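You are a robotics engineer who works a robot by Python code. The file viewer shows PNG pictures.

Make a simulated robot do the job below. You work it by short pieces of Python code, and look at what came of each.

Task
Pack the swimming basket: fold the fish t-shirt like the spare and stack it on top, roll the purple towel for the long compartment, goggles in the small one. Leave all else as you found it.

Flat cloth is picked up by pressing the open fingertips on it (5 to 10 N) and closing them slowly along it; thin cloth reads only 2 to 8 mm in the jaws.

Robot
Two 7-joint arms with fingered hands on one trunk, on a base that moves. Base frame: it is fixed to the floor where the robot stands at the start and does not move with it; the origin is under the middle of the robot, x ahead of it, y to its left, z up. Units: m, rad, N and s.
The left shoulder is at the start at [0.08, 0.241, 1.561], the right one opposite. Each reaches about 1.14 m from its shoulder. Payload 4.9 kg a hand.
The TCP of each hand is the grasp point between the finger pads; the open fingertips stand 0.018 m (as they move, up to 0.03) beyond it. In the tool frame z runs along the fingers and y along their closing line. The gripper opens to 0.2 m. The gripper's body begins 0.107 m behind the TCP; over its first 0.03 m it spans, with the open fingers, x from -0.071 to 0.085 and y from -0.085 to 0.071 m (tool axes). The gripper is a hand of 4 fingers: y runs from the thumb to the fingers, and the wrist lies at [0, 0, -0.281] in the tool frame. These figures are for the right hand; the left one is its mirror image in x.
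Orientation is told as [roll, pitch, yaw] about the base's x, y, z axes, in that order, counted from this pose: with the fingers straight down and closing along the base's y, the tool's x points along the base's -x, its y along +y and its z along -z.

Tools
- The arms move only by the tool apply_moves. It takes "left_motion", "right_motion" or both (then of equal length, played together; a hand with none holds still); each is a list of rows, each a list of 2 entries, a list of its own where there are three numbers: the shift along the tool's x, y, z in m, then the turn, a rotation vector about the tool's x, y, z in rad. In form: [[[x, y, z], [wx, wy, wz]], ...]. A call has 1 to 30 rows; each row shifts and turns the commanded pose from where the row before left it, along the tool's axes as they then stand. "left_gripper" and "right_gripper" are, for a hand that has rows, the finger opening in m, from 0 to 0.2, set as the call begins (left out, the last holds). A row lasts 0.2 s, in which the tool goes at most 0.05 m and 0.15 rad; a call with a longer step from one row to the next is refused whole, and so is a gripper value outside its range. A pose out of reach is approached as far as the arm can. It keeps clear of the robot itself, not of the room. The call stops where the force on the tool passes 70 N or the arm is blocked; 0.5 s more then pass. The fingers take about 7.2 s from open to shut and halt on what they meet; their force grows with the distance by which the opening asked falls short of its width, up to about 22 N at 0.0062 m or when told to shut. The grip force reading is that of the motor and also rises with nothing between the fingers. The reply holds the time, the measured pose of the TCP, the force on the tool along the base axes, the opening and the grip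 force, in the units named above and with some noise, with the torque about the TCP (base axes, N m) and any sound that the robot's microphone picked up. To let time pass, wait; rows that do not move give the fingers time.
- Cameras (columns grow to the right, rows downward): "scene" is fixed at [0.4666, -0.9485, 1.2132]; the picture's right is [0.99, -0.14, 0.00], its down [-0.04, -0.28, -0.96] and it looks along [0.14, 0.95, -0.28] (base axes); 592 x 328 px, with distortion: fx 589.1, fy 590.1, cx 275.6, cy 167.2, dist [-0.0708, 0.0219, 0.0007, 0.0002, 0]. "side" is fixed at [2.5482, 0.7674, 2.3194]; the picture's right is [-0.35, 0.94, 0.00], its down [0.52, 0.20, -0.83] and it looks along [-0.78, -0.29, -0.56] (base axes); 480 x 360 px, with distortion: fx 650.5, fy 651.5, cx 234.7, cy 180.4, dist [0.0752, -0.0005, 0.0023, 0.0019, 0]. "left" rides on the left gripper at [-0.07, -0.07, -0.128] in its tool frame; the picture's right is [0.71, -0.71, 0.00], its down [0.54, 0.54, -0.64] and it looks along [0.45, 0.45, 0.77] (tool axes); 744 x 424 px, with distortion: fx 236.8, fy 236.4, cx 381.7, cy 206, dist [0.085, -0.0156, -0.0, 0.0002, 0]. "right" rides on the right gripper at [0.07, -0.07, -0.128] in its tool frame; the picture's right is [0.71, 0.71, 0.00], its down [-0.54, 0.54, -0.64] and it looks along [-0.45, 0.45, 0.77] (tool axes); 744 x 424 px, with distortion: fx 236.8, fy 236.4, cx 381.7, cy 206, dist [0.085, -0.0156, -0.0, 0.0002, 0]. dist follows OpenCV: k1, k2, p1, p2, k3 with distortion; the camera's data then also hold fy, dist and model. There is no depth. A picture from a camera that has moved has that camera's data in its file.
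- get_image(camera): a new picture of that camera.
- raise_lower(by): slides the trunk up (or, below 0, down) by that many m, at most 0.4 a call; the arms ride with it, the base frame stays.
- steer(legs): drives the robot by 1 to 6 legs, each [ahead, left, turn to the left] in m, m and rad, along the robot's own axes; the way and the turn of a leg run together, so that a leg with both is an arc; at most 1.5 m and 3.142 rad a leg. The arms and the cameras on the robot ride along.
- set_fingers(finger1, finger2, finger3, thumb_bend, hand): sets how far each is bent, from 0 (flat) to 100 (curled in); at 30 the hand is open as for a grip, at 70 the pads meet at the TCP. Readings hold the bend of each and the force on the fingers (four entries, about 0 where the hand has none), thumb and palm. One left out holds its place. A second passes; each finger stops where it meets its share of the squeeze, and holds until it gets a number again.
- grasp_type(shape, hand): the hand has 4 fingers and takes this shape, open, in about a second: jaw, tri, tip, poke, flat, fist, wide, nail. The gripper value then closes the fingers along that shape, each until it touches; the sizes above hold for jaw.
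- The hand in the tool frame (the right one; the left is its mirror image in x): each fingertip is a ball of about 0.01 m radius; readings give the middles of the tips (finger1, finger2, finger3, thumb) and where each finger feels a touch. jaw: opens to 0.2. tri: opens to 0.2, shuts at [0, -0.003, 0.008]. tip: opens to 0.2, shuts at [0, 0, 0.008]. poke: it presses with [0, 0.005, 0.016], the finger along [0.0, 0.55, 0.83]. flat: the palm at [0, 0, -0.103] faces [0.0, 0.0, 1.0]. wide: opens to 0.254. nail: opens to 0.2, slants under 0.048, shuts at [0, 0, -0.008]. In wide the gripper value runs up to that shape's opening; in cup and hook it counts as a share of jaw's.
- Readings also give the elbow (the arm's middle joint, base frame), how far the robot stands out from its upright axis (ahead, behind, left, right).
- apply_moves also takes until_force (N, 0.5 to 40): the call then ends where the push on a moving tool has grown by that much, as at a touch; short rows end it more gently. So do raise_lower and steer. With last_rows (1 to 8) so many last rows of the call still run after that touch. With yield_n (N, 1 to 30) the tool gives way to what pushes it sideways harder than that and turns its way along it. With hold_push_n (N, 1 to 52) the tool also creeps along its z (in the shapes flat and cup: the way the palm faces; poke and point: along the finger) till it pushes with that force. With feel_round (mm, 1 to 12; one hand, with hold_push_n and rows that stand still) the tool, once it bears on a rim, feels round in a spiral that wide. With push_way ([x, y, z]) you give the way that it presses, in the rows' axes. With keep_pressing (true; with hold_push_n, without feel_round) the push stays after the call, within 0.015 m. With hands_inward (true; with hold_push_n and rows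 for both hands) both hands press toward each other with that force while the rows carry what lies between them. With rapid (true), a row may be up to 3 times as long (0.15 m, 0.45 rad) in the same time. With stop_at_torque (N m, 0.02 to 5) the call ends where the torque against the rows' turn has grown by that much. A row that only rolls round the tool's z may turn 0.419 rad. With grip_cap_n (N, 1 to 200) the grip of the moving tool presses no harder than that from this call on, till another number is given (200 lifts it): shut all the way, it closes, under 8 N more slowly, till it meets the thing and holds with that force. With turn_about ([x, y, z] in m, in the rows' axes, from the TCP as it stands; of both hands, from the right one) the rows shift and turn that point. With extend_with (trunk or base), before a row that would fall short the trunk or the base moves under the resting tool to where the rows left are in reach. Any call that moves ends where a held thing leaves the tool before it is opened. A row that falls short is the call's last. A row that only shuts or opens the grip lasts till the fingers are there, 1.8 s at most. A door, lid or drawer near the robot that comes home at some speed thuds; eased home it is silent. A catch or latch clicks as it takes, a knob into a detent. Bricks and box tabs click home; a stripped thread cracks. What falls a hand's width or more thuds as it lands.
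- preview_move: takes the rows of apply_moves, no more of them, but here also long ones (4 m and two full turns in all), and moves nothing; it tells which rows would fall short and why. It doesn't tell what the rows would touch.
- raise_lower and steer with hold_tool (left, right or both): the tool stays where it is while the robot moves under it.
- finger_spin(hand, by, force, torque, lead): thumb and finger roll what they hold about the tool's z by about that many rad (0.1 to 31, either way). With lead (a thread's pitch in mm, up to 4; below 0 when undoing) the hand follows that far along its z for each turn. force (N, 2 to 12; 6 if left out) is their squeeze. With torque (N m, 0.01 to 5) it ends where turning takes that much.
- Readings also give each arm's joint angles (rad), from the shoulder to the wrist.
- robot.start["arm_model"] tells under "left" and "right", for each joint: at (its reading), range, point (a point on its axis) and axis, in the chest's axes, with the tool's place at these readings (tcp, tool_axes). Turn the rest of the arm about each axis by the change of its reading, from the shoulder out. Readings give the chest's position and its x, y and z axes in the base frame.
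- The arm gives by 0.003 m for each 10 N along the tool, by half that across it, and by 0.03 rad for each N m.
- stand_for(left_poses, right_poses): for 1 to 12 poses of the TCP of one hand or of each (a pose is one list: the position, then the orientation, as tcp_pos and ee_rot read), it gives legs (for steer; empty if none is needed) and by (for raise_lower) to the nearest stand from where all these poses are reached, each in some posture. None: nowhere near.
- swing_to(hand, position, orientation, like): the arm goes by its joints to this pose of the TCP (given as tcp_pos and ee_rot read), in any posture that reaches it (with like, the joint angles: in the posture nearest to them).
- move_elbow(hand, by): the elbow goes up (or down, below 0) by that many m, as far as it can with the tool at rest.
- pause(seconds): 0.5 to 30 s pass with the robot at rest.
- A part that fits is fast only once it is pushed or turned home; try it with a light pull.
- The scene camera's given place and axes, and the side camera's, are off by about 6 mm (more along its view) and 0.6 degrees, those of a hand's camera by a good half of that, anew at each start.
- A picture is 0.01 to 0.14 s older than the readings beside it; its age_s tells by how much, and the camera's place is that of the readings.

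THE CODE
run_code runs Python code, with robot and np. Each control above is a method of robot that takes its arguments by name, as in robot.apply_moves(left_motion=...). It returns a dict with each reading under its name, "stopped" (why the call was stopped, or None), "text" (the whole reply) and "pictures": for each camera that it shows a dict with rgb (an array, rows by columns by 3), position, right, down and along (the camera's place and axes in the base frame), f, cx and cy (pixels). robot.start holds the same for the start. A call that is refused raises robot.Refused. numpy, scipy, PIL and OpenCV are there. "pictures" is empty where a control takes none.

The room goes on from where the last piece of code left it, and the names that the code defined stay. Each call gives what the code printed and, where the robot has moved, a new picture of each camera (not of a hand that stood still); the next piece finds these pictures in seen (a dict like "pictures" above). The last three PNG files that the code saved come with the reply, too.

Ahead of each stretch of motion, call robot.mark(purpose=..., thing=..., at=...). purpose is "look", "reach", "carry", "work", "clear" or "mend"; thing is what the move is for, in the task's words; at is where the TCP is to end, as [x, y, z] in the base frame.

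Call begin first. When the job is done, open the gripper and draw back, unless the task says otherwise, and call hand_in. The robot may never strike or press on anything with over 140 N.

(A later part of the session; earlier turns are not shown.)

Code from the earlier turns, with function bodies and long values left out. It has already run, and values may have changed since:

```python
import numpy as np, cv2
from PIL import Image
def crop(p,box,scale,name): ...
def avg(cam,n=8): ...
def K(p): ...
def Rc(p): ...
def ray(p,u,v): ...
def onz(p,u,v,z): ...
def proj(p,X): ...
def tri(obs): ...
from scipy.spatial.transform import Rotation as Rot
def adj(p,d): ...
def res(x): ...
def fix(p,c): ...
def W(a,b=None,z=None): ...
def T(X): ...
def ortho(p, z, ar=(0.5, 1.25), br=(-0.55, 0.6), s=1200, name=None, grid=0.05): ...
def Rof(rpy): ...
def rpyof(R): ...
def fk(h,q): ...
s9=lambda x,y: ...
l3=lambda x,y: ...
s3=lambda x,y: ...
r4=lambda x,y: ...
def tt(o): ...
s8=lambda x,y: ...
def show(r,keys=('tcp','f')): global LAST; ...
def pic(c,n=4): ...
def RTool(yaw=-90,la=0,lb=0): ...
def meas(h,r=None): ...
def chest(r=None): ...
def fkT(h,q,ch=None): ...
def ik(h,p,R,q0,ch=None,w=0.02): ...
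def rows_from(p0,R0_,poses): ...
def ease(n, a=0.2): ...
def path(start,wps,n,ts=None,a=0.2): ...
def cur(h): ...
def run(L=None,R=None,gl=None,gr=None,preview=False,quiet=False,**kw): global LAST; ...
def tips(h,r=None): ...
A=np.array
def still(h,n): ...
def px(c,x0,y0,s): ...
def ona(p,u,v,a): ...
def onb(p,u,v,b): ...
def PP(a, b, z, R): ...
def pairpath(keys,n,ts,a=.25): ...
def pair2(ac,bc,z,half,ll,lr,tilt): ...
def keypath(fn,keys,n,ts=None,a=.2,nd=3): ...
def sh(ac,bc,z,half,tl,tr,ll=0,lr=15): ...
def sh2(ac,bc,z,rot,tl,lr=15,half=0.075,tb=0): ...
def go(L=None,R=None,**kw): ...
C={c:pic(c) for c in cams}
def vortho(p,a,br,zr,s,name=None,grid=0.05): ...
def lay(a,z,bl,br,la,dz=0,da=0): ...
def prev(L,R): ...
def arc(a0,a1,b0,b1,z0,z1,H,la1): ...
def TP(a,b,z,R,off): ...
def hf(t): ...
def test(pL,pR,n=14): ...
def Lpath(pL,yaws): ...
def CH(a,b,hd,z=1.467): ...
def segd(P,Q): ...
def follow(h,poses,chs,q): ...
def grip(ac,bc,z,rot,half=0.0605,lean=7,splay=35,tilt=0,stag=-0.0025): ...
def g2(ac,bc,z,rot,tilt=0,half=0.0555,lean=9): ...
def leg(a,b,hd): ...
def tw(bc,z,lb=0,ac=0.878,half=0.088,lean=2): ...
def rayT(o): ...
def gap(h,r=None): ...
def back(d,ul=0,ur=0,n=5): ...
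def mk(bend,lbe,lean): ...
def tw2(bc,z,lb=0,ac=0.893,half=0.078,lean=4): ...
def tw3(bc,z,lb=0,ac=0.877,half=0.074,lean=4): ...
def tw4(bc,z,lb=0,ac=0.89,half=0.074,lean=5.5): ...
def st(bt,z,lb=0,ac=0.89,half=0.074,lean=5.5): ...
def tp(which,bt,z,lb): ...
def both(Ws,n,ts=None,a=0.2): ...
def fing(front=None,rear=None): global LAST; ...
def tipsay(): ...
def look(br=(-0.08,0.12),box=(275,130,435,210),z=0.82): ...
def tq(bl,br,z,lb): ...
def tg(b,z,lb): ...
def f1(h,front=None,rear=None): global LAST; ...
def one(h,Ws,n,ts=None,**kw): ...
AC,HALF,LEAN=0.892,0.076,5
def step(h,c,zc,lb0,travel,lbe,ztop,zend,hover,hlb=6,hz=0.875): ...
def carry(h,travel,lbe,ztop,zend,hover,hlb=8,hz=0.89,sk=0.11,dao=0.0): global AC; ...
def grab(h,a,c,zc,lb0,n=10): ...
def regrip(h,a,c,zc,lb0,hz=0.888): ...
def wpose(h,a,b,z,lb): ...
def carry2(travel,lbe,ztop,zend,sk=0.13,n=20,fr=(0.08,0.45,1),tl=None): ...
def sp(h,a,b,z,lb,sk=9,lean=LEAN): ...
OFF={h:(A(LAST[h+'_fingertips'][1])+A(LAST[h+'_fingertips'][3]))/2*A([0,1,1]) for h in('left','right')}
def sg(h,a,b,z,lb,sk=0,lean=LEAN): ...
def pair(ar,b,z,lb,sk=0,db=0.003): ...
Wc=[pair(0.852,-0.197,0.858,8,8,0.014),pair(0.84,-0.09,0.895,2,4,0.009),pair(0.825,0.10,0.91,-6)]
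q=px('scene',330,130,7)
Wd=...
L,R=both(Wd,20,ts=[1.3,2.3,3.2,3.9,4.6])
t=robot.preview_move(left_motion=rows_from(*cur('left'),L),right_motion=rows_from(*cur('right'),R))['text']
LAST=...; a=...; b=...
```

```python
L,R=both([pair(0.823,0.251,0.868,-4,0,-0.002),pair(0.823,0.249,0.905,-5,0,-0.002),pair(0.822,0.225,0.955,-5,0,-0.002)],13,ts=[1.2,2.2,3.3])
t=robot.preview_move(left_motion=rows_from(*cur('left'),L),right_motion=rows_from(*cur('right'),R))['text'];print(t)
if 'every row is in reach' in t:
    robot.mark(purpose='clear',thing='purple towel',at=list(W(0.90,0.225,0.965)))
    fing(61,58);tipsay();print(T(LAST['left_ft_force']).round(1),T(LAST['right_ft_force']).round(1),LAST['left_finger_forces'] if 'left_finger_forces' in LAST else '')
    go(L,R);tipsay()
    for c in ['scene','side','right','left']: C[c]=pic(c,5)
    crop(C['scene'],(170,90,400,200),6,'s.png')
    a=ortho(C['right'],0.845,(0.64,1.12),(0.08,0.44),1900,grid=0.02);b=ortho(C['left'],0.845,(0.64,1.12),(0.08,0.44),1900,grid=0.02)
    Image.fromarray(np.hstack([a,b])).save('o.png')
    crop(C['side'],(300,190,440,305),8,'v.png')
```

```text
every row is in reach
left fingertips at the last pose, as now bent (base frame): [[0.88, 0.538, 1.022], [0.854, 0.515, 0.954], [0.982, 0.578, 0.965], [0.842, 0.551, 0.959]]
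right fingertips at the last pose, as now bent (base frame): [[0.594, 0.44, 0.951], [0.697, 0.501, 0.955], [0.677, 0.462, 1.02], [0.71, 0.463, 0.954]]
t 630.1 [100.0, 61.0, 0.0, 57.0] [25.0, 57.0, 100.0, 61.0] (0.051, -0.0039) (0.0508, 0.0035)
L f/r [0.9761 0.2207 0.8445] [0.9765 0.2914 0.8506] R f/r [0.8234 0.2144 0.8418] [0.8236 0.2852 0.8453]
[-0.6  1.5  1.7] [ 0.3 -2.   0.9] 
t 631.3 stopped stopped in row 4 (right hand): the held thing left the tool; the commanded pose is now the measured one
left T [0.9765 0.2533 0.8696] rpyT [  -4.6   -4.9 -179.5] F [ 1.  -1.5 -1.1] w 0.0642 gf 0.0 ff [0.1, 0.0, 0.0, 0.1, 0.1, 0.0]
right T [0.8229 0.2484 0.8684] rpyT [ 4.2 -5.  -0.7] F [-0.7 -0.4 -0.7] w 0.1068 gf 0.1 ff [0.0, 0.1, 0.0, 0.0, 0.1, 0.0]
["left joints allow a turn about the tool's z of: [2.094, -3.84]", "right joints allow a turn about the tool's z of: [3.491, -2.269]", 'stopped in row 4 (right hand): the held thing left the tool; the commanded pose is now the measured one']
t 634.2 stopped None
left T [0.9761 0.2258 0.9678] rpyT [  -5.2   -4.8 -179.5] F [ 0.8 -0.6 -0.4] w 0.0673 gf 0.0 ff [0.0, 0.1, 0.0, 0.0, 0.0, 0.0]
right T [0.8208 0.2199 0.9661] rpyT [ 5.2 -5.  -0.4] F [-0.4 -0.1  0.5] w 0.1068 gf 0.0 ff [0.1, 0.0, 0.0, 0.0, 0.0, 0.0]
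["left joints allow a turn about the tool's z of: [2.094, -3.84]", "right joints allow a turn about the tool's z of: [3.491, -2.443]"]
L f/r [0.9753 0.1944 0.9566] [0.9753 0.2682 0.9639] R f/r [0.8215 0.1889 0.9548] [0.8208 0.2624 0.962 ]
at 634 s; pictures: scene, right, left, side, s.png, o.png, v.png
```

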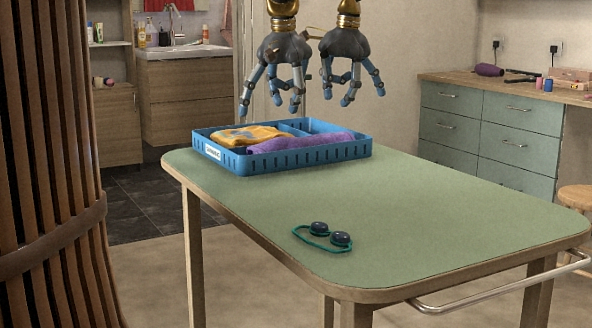

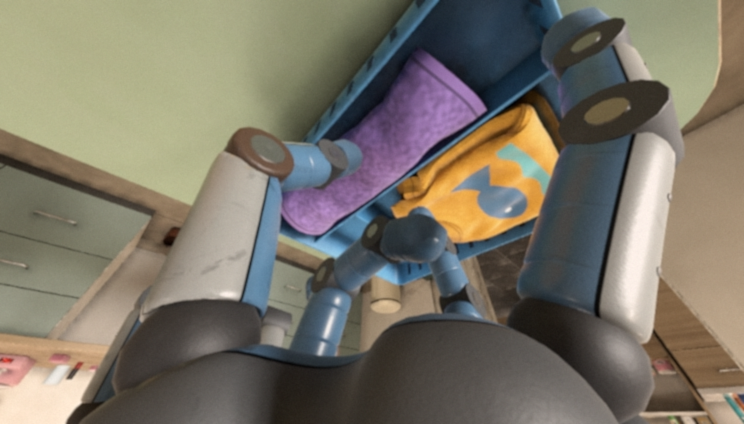

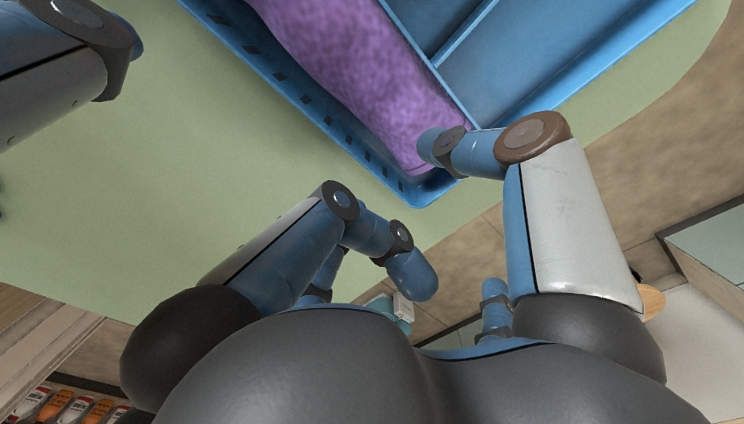

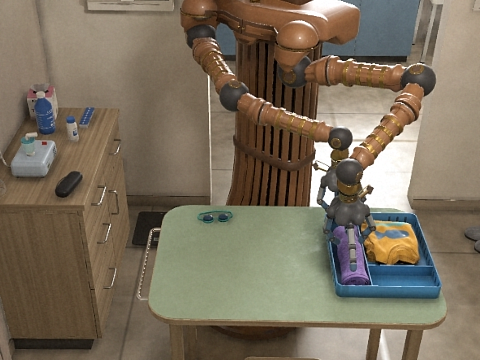

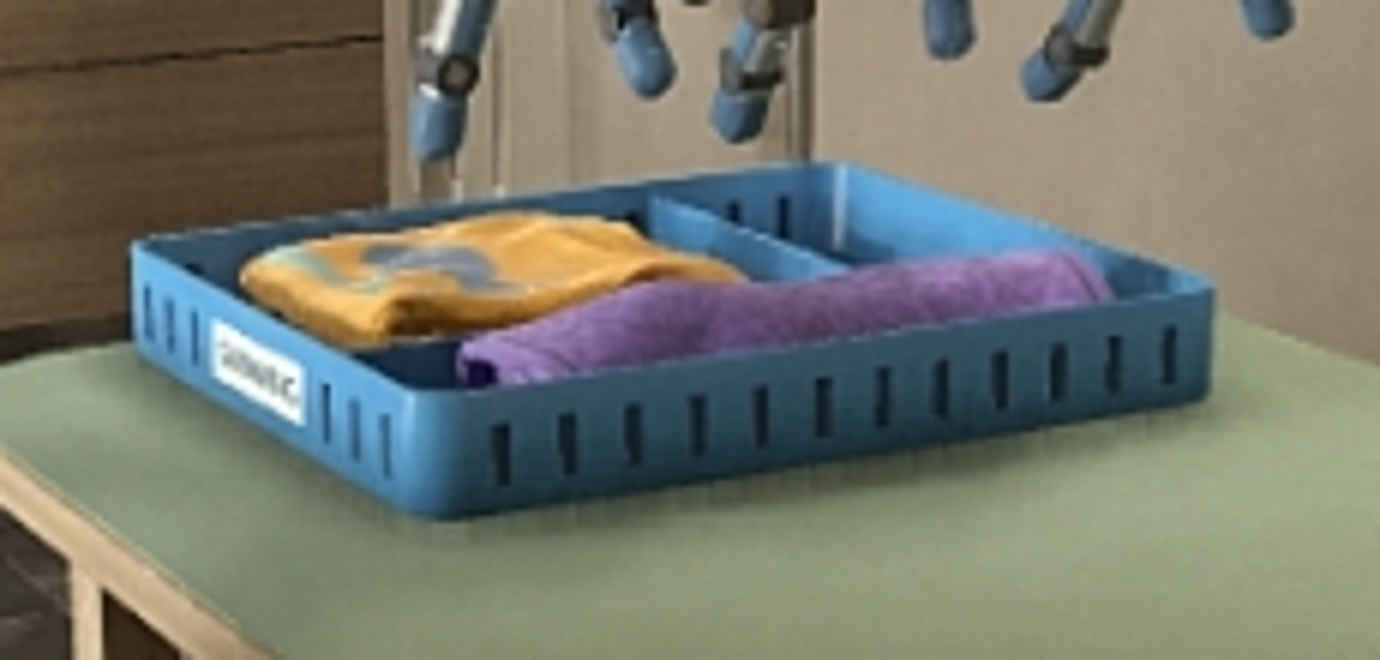

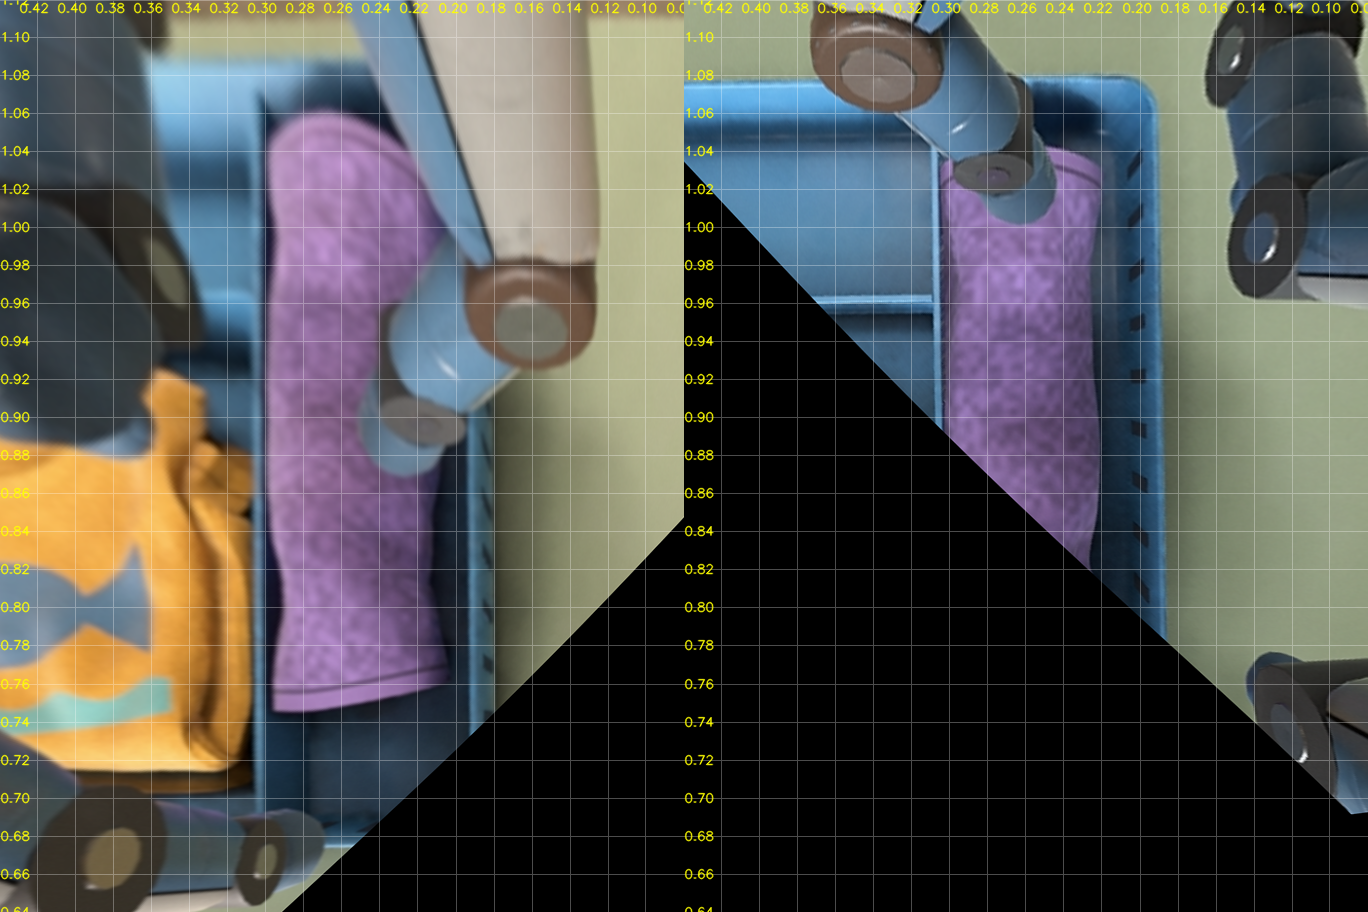

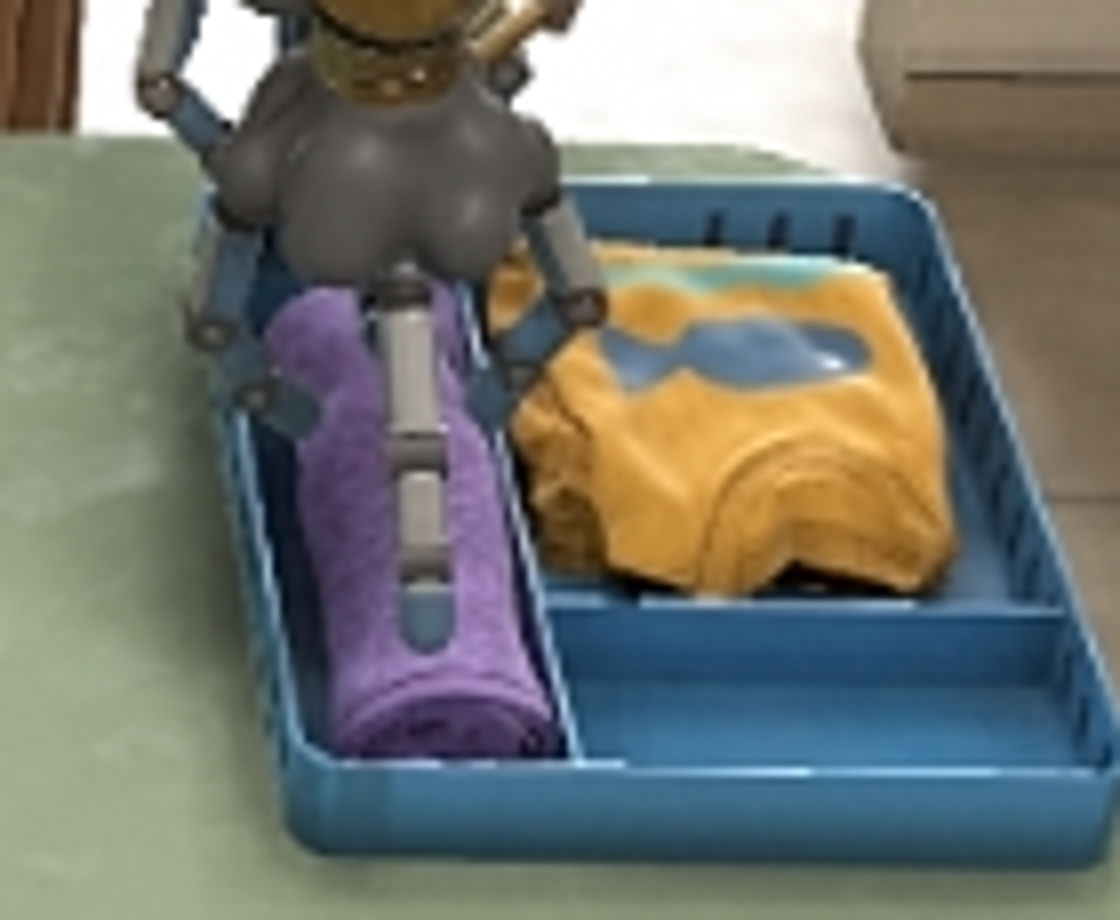

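```python
for c in ['scene','side']: C[c]=pic(c,10)
crop(C['scene'],(285,210,365,262),16,'s.png')
crop(C['side'],(190,202,242,232),22,'v.png')
a=ortho(C['scene'],0.81,(0.57,0.75),(-0.33,-0.13),3400,grid=0.02);b=ortho(C['side'],0.81,(0.57,0.75),(-0.33,-0.13),3400,grid=0.02)
Image.fromarray(np.hstack([a,b])).save('o.png')
print({k:v for k,v in LAST.items() if 'elbow' in k or 'chest' in k or 'trunk' in k or 'joint' in k})
```

```text
{'left_joint angles': [1.834, 1.763, -1.936, 1.953, 1.613, -1.285, -0.777], 'left_elbow': [0.516, 0.64, 1.413], 'right_joint angles': [-0.958, 1.452, -1.587, 0.873, 1.445, -1.36, -0.438], 'right_elbow': [0.596, 0.035, 1.2881], "left joints allow a turn about the tool's z of": [2.094, -3.84], "right joints allow a turn about the tool's z of": [3.491, -2.443], 'trunk travel left (down, up)': [-0.359, 0.481], 'chest position': [0.2669, 0.0171, 1.3415], 'chest axes': [[0.9282, -0.372, -0.002], [0.372, 0.9282, -0.0051], [0.0038, 0.004, 1.0]]}
at 634 s; pictures: s.png, v.png, o.png
```

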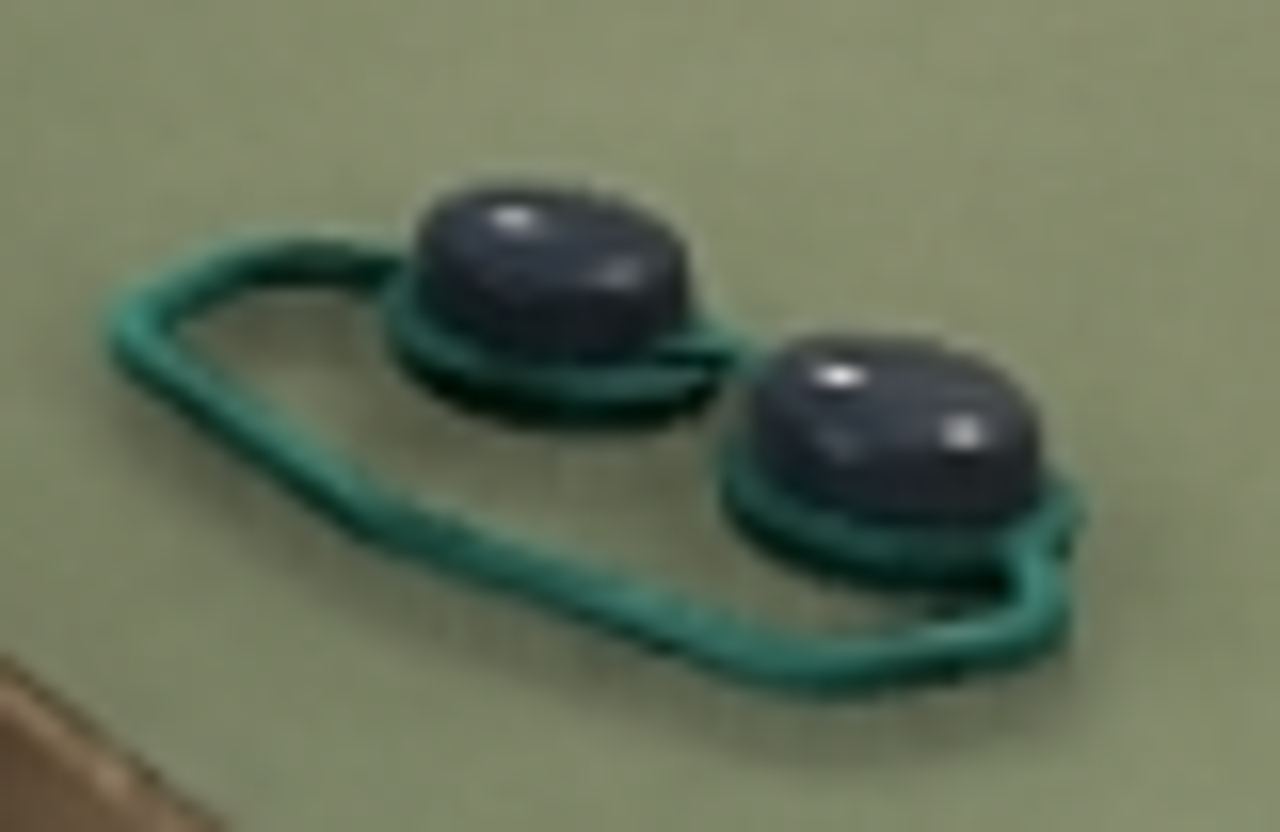

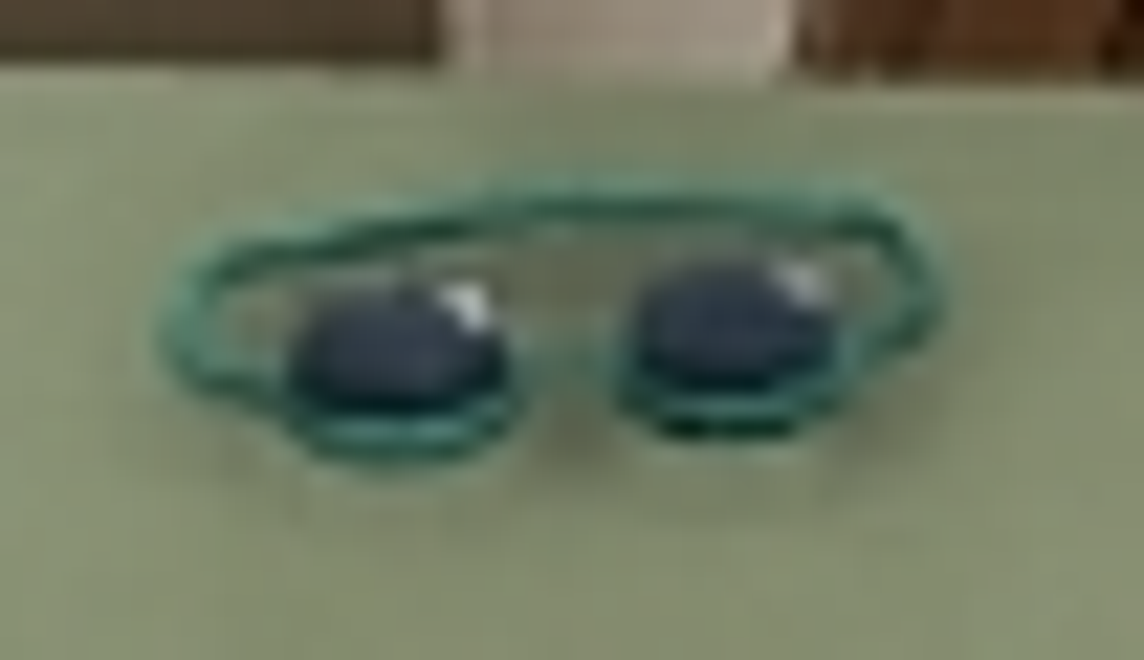

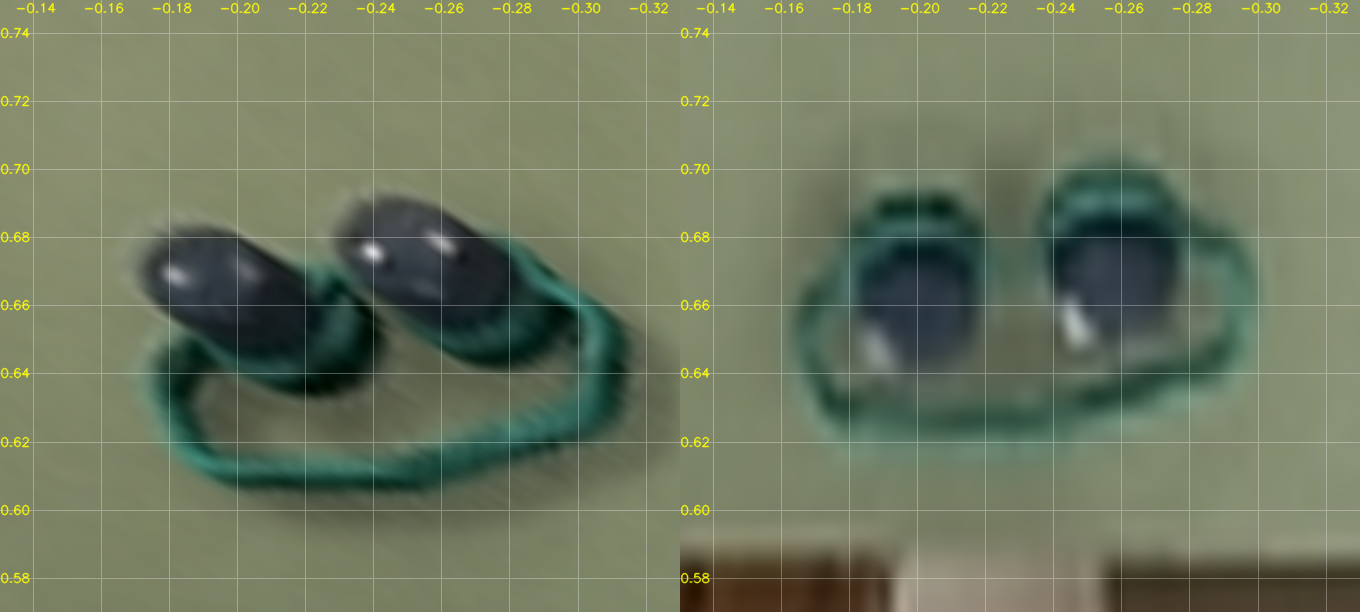

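```python
def gl(a,b,z,sk=8,la=0,lb=0): return sp('left',a,b,z,lb,sk,la)
PL=path(cur('left'),[gl(0.86,0.04,0.975,3,3),gl(0.70,-0.19,0.945,7),gl(0.66,-0.23,0.885)],22,ts=[1.5,2.9,3.8])
PR=path(cur('right'),[sp('right',0.70,-0.06,1.01,-2,-10,4),sp('right',0.58,-0.42,1.05,0,-30,0),sp('right',0.47,-0.54,1.07,0,-41,0)],22,ts=[1.5,2.9,3.8])
prev(PL,PR)
print(min(np.linalg.norm(l[0]-r[0]) for l,r in zip(PL,PR)))
P2=path(PL[-1],[gl(0.66,-0.23,0.8125),gl(0.66,-0.22,0.90),gl(0.85,0.1,0.96,4),gl(1.02,0.41,0.93,0),gl(1.02,0.41,0.815,0)],16)
idx=np.linspace(0,21,12).astype(int)
run([PL[i] for i in idx]+P2,[PR[i] for i in idx]+[PR[-1]]*16,preview=True)
```

```text
left_motion 22 max step 0.051 0.015
right_motion 22 max step 0.065 0.055
every row is in reach
left fingertips at the last pose, as now bent (base frame): [[0.722, 0.009, 0.949], [0.714, -0.031, 0.884], [0.824, 0.061, 0.902], [0.68, 0.034, 0.884]]
right fingertips at the last pose, as now bent (base frame): [[0.512, -0.315, 1.072], [0.636, -0.32, 1.068], [0.597, -0.349, 1.133], [0.609, -0.388, 1.068]]
0.15561841280094976
left_motion 28 max step 0.101 0.031
right_motion 28 max step 0.126 0.11
left hand would fall short: row 18, 19 (row 18: joint 4 at its end (1 is at the shoulder); short by 0.043 m and 0.017 rad; another posture of the arm reaches the last pose; with extend_with the robot looks for a place from which the rows are in reach)
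left fingertips at the last pose, as now bent (base frame): [[0.856, 0.728, 0.88], [0.842, 0.689, 0.815], [0.964, 0.765, 0.833], [0.818, 0.759, 0.815]]
right fingertips at the last pose, as now bent (base frame): [[0.512, -0.315, 1.072], [0.636, -0.32, 1.068], [0.596, -0.349, 1.133], [0.609, -0.388, 1.068]]
at 634 s; pictures: scene, side
```

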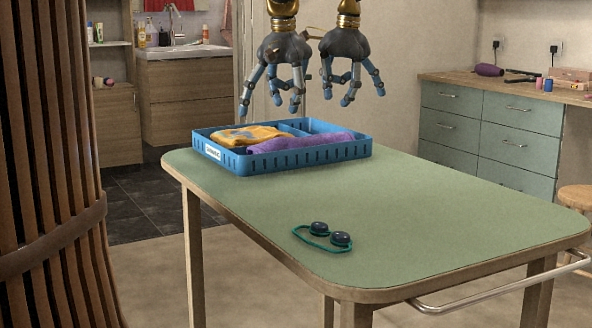

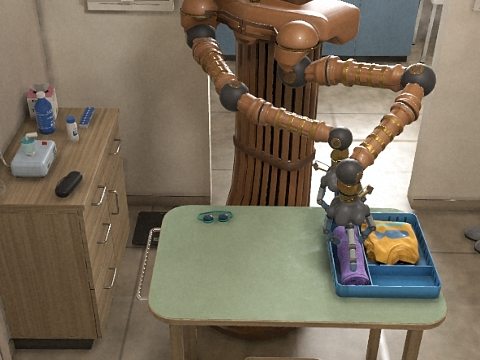

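```python
PL=path(cur('left'),[gl(0.88,0.02,0.965,3,3),gl(0.71,-0.195,0.93,7),gl(0.66,-0.23,0.88)],28,ts=[1.55,2.9,3.7])
PR=path(cur('right'),[sp('right',0.71,-0.06,1.01,-2,-10,4),sp('right',0.59,-0.39,1.045,0,-30,0),sp('right',0.50,-0.52,1.06,0,-41,0)],28,ts=[1.35,2.85,3.7])
P2=path(PL[-1],[gl(0.66,-0.23,0.8125),gl(0.67,-0.225,0.87),gl(0.88,-0.08,0.91,5),gl(1.0,0.18,0.935,2),gl(1.02,0.41,0.91,0),gl(1.02,0.41,0.815,0)],18)
idx=np.linspace(0,27,12).astype(int)
Lp=[PL[i] for i in idx]+P2;Rp=[PR[i] for i in idx]+[PR[-1]]*18
t=robot.preview_move(left_motion=rows_from(*cur('left'),Lp),right_motion=rows_from(*cur('right'),Rp))['text'];print(t)
mx=max(np.linalg.norm(x[0]) for x in rows_from(*cur('right'),PR)+rows_from(*cur('left'),PL));print(mx)
if 'every row is in reach' in t and mx<0.05:
    robot.mark(purpose='reach',thing='goggles',at=list(W(0.66,-0.23,0.888)))
    f1('left',39,39)
    go(PL,PR,gr=0.14);tipsay();print(LAST['left_bend'],LAST['right_bend'],LAST['left_fingertips'],T(LAST['right_elbow']))
    for c in ['scene','side','left']: C[c]=pic(c,6)
    ortho(C['left'],0.81,(0.57,0.75),(-0.33,-0.13),5000,'o.png',grid=0.02)
```

```text
every row is in reach
left fingertips at the last pose, as now bent (base frame): [[0.856, 0.728, 0.88], [0.842, 0.689, 0.815], [0.964, 0.765, 0.833], [0.818, 0.759, 0.815]]
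right fingertips at the last pose, as now bent (base frame): [[0.534, -0.286, 1.062], [0.658, -0.291, 1.058], [0.618, -0.32, 1.123], [0.63, -0.359, 1.058]]
0.04081964554529721
t 635.5 left [100.0, 48.0, 0.0, 41.0] (0.1317, -0.0112)
t 642.1 stopped None
left T [ 0.6604 -0.2301  0.8872] rpyT [  -0.1    0.2 -172.2] F [-0.1 -2.  -1. ] w 0.0973 gf 0.1 ff [0.1, 0.1, 0.0, 0.0, 0.1, 0.0]
right T [ 0.5006 -0.5212  1.0657] rpyT [ -0.1   0.1 -40.8] F [1.4 0.4 1.2] w 0.1414 gf 0.1 ff [0.0, 0.1, 0.0, 0.0, 0.0, 0.1]
["left joints allow a turn about the tool's z of: [4.363, -2.443]", "right joints allow a turn about the tool's z of: [3.142, -2.793]"]
L f/r [ 0.6728 -0.3157  0.8785] [ 0.6486 -0.1438  0.8792] R f/r [ 0.4478 -0.5821  1.0564] [ 0.5533 -0.46    1.0574]
[100.0, 39.0, 0.0, 41.0] [0.0, 42.0, 0.0, 42.0] [[0.0268, -0.0002, -0.0584], [0.0007, 0.0865, 0.0085], [0.1398, 0.0003, -0.0099], [0.0, -0.0871, 0.0082]] [ 0.1592 -0.7571  1.365 ]
at 642 s; pictures: scene, right, left, side, o.png
```

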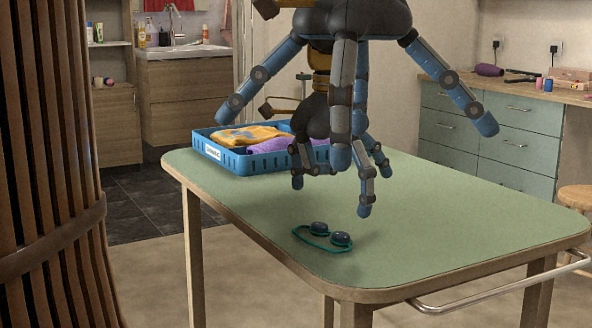

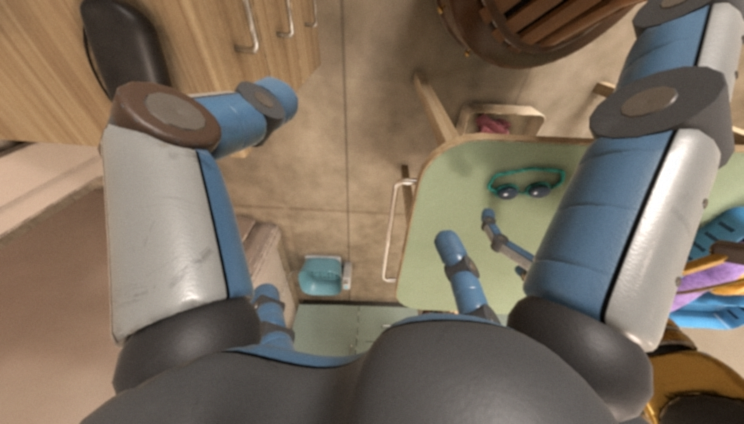

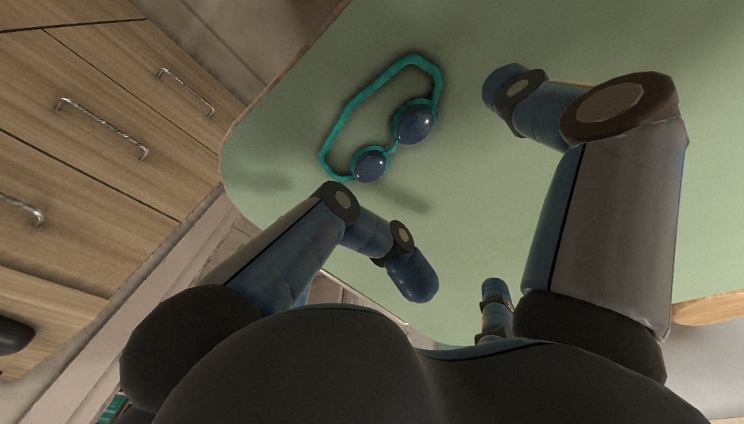

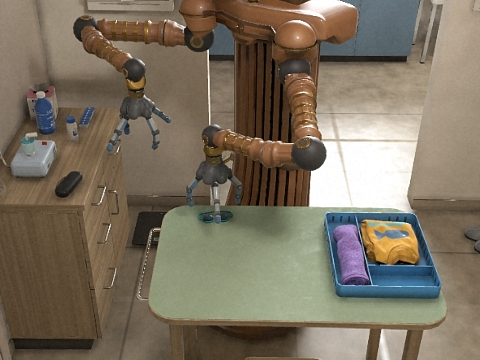

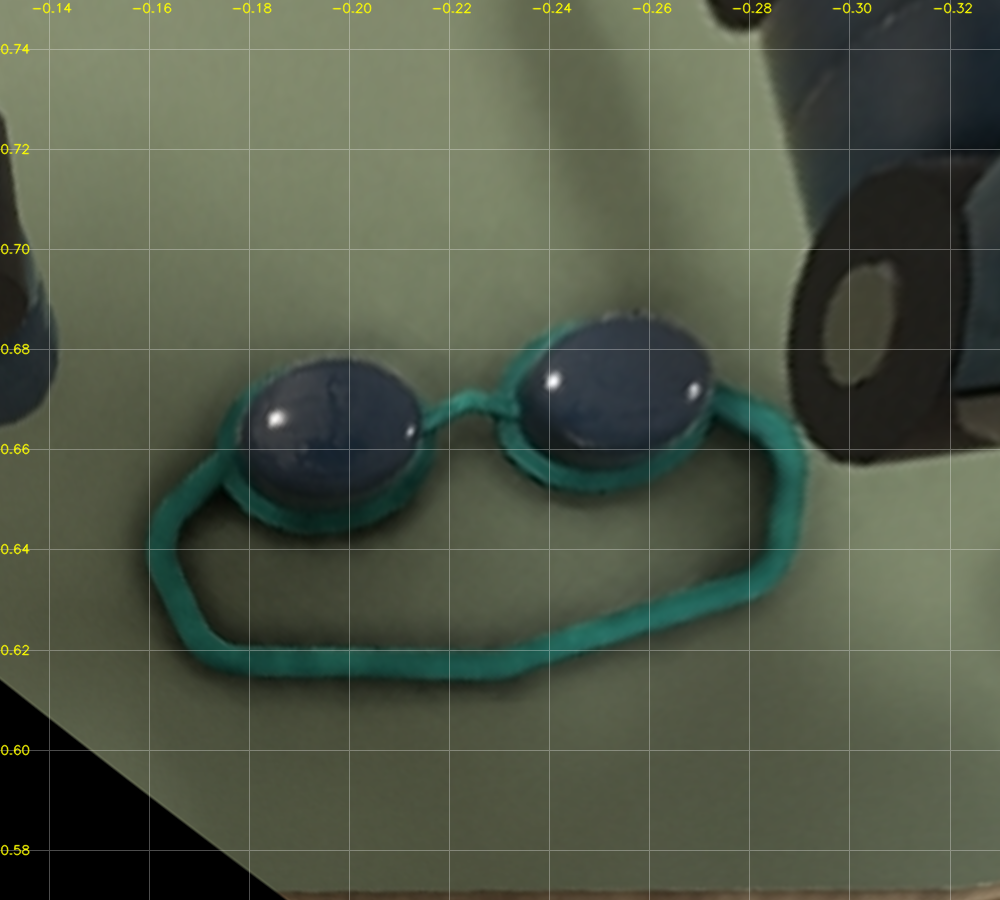

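```python
for c in ['scene','side','left','right']: C[c]=pic(c,10)
crop(C['scene'],(280,160,400,262),10,'s.png')
crop(C['left'],(305,40,460,195),7,'o.png')
crop(C['right'],(470,150,580,240),10,'v.png')
print(tips('left').round(4))
```

```text
[[ 0.6867 -0.2264  0.9457]
 [ 0.6728 -0.3157  0.8785]
 [ 0.7989 -0.2115  0.8977]
 [ 0.6486 -0.1438  0.8792]]
at 642 s; pictures: s.png, o.png, v.png
```

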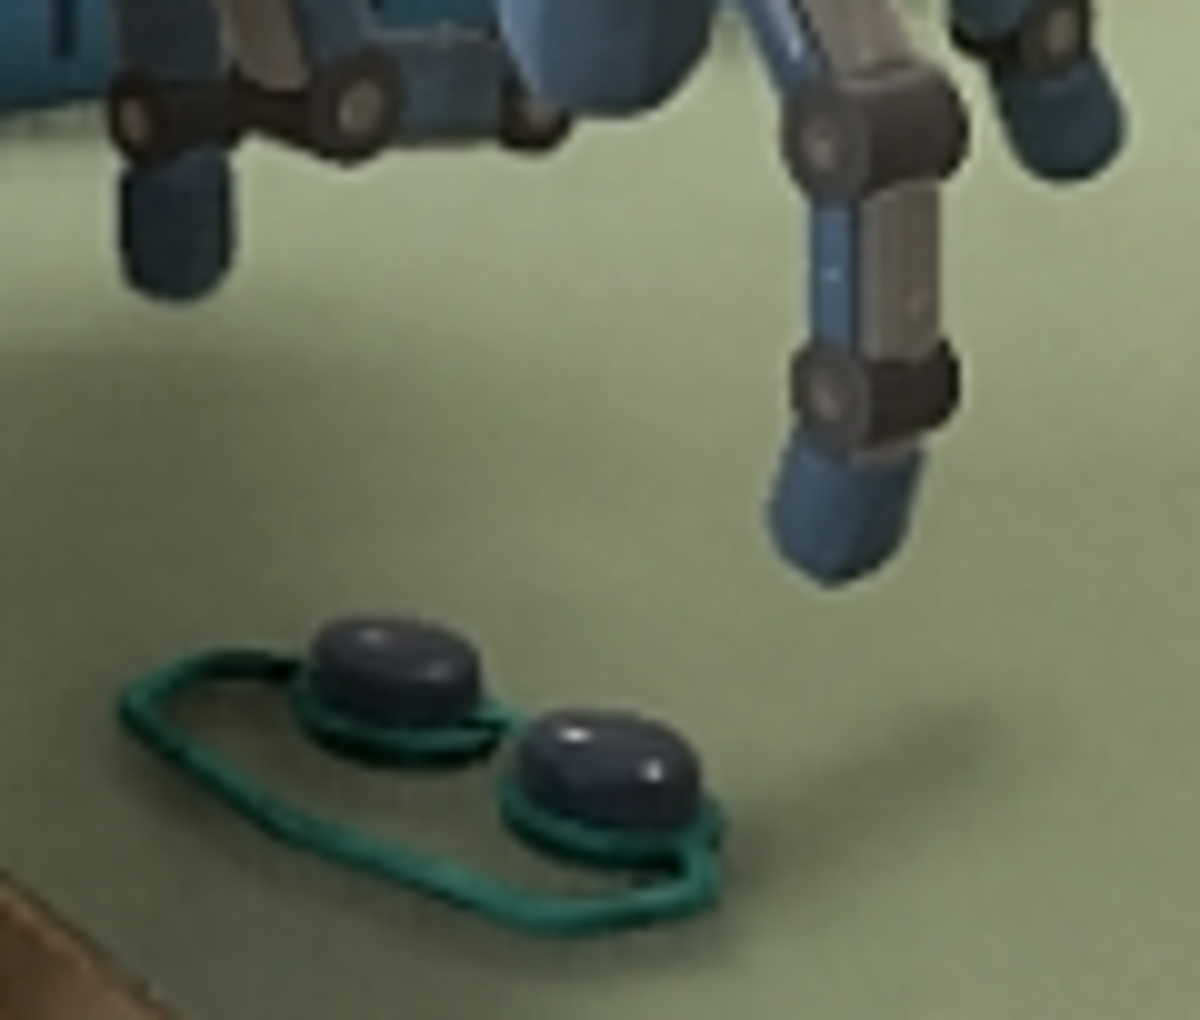

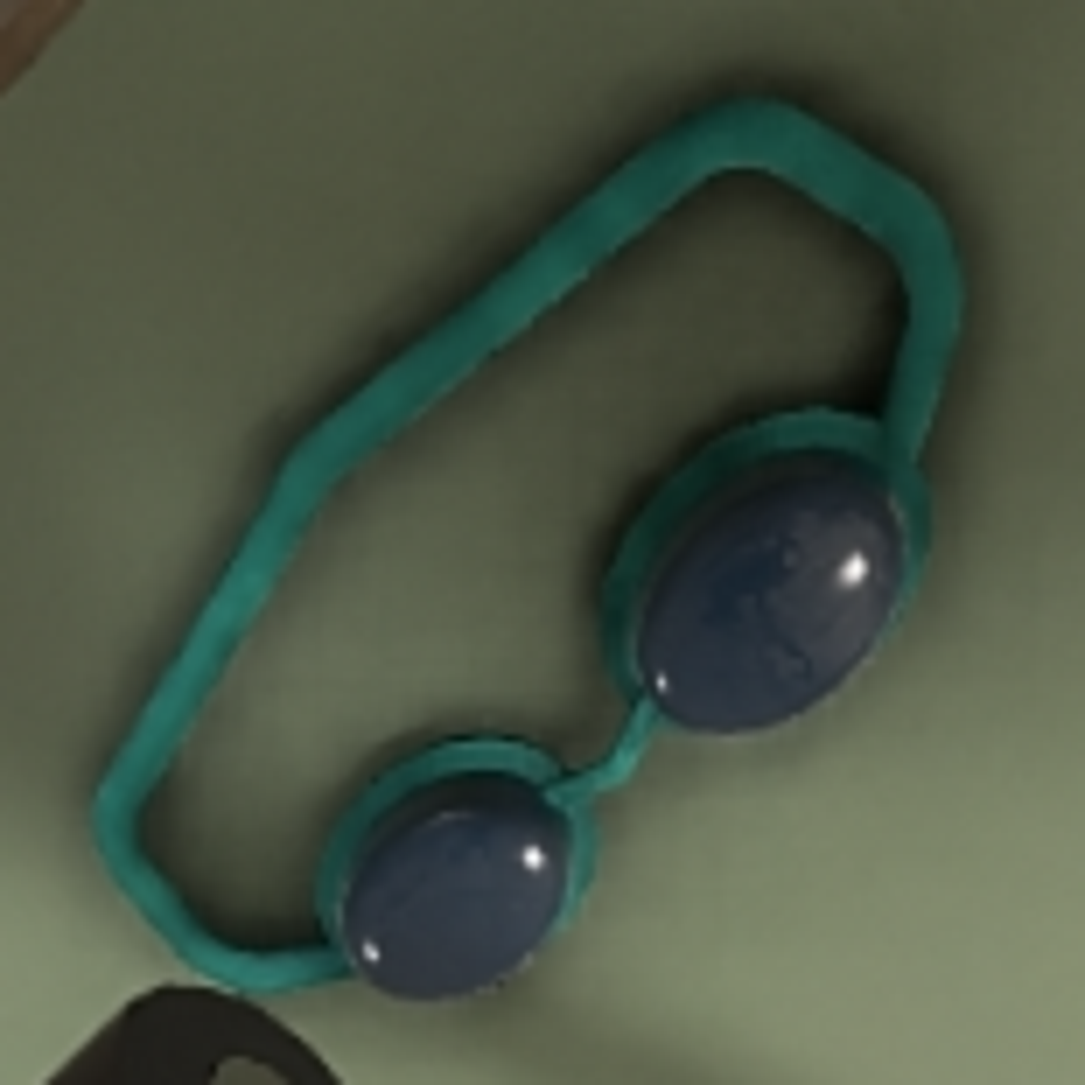

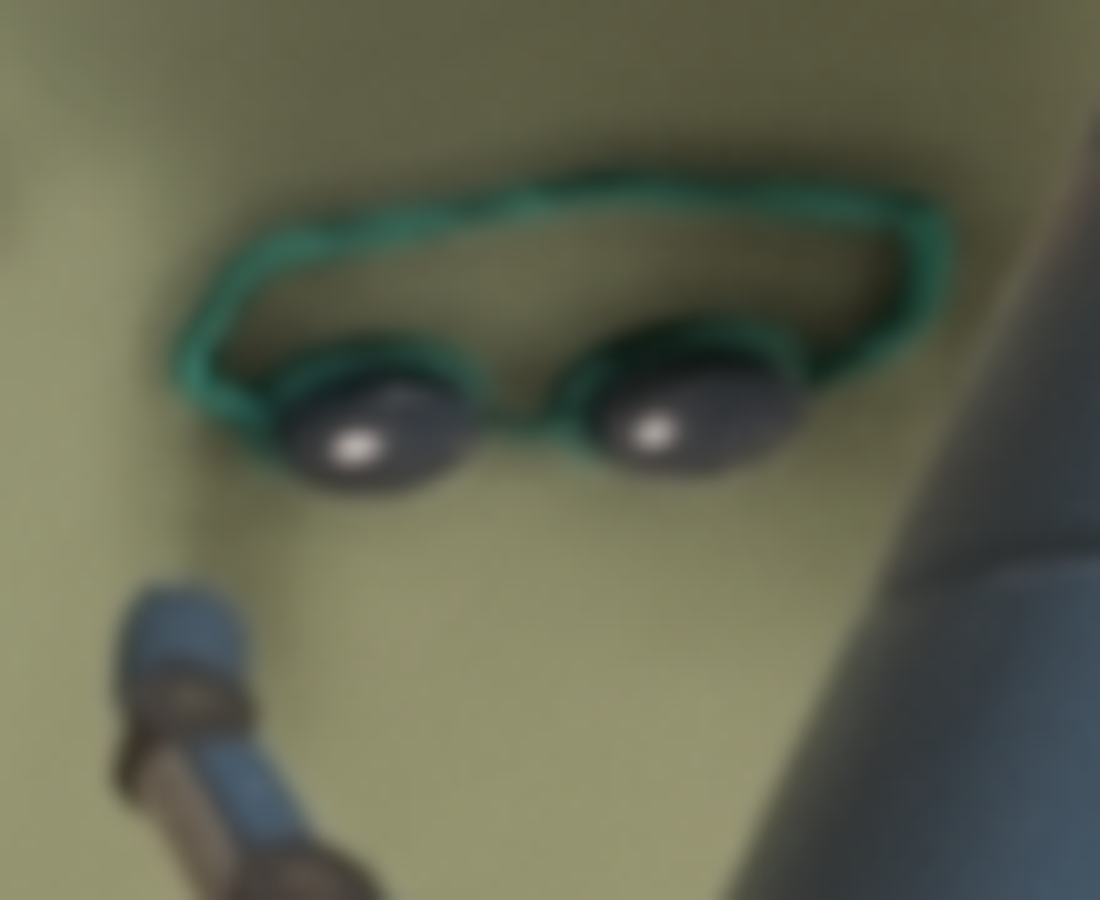

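```python
qs=px('scene',280,160,10);ql=px('left',305,40,7);qr=px('right',470,150,10)
tl=tips('left')
d=[]
for X,(x,y) in[(tl[1],(838,518)),(tl[3],(176,245)),(tl[2],(1065,125))]:
    u=proj(C['scene'],W(*X))[0];o=A(qs(x,y)[1:]);print('scene',u.round(1),o.round(1));d.append(u-o)
ds=np.mean(d,0);print(ds)
u=proj(C['right'],W(*tl[1]))[0];dr=u-A(qr(183,640)[1:]);print('right',dr)
def S(x,y): p,u,v=qs(x,y);return(p,u+ds[0],v+ds[1])
def Rr(x,y): p,u,v=qr(x,y);return(p,u+dr[0],v+dr[1])
pts={'near+b':((135,705),(755,130),(925,215)),'mid':((295,828),(305,465),(625,185)),'near-b':((540,918),(118,815),(272,245)),'corner-b':((703,893),(225,968),(197,380)),'corner+b':((215,660),(925,240),(920,318)),'bridge':((505,718),(620,770),(520,432)),'lens+b':((393,648),(775,600),(700,415)),'lens-b':((608,748),(455,900),(378,432))}
for n,(s,l,r) in pts.items():
    print(n,tt([S(*s),ql(*l)])[0].round(4),tt([Rr(*r),ql(*l)])[0].round(4),tt([S(*s),ql(*l),Rr(*r)])[0].round(4))
```

```text
scene [362.2 209.8] [363.3 211.3]
scene [297.1 183.6] [297.1 184. ]
scene [385. 172.] [386. 172.]
[-0.6805 -0.5882]
right [1.8262 0.8857]
near+b [ 0.6224 -0.1713  0.8028] [ 0.6224 -0.1712  0.8028] [ 0.6226 -0.1713  0.8028]
mid [ 0.6188 -0.2334  0.8023] [ 0.6169 -0.2313  0.8078] [ 0.6187 -0.2318  0.8039]
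near-b [ 0.6367 -0.286   0.8023] [ 0.6365 -0.2857  0.8027] [ 0.6368 -0.2858  0.8025]
corner-b [ 0.6647 -0.2922  0.8029] [ 0.664  -0.2903  0.8066] [ 0.6653 -0.2909  0.8041]
corner+b [ 0.6434 -0.1622  0.8042] [ 0.6424 -0.1619  0.8056] [ 0.6435 -0.162   0.8046]
bridge [ 0.6702 -0.2233  0.8098] [ 0.6722 -0.2242  0.808 ] [ 0.671  -0.224   0.8094]
lens+b [ 0.6628 -0.1948  0.8142] [ 0.6638 -0.195   0.8111] [ 0.6631 -0.1954  0.8135]
lens-b [ 0.6716 -0.2525  0.8137] [ 0.6725 -0.2534  0.8109] [ 0.6719 -0.2533  0.813 ]
at 642 s; pictures: none, as the robot has not moved
```

```python
P=path(cur('left'),[gl(0.662,-0.2,0.852,-22),gl(0.6625,-0.1955,0.832,-26.5),gl(0.6625,-0.1955,0.812,-26.5)],13,ts=[1.6,2.3,3.1])
t=robot.preview_move(left_motion=rows_from(*cur('left'),P))['text'];print(t)
if 'every row is in reach' in t:
    robot.mark(purpose='reach',thing='goggles',at=list(W(0.6625,-0.1955,0.82)))
    f1('left',58,58)
    go(P,None,grip_cap_n=10);print(tips('left').round(4),LAST['left_bend'],gap('left'))
    for c in ['scene','left','right']: C[c]=pic(c,6)
    ortho(C['left'],0.811,(0.57,0.75),(-0.33,-0.13),5000,'o.png',grid=0.02)
    crop(C['scene'],(270,170,390,262),10,'s.png')
```

```text
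every row is in reach
left fingertips at the last pose, as now bent (base frame): [[0.716, 0.027, 0.877], [0.679, -0.055, 0.811], [0.829, 0.013, 0.829], [0.702, 0.117, 0.811]]
t 643.4 left [100.0, 53.0, 0.0, 57.0] (0.073, 0.005)
t 646.4 stopped None
left T [ 0.6625 -0.195   0.8196] rpyT [ -0.1  -0.1 153.6] F [ 0.5 -1.   1.5] w 0.0673 gf 0.7 ff [0.1, 1.5, 0.0, 0.0, 0.0, 0.0]
right T [ 0.5004 -0.5211  1.0657] rpyT [ -0.1   0.1 -40.9] F [1.2 0.3 1.1] w 0.1414 gf 0.1 ff [0.0, 0.0, 0.0, 0.0, 0.1, 0.1]
["left joints allow a turn about the tool's z of: [3.665, -3.316]"]
[[ 0.6867 -0.2069  0.8779]
 [ 0.6439 -0.2324  0.8121]
 [ 0.7876 -0.2574  0.8292]
 [ 0.6814 -0.158   0.8114]] [100.0, 57.0, 0.0, 57.0] (0.0633, 0.0001)
at 646 s; pictures: scene, left, side, o.png, s.png
```

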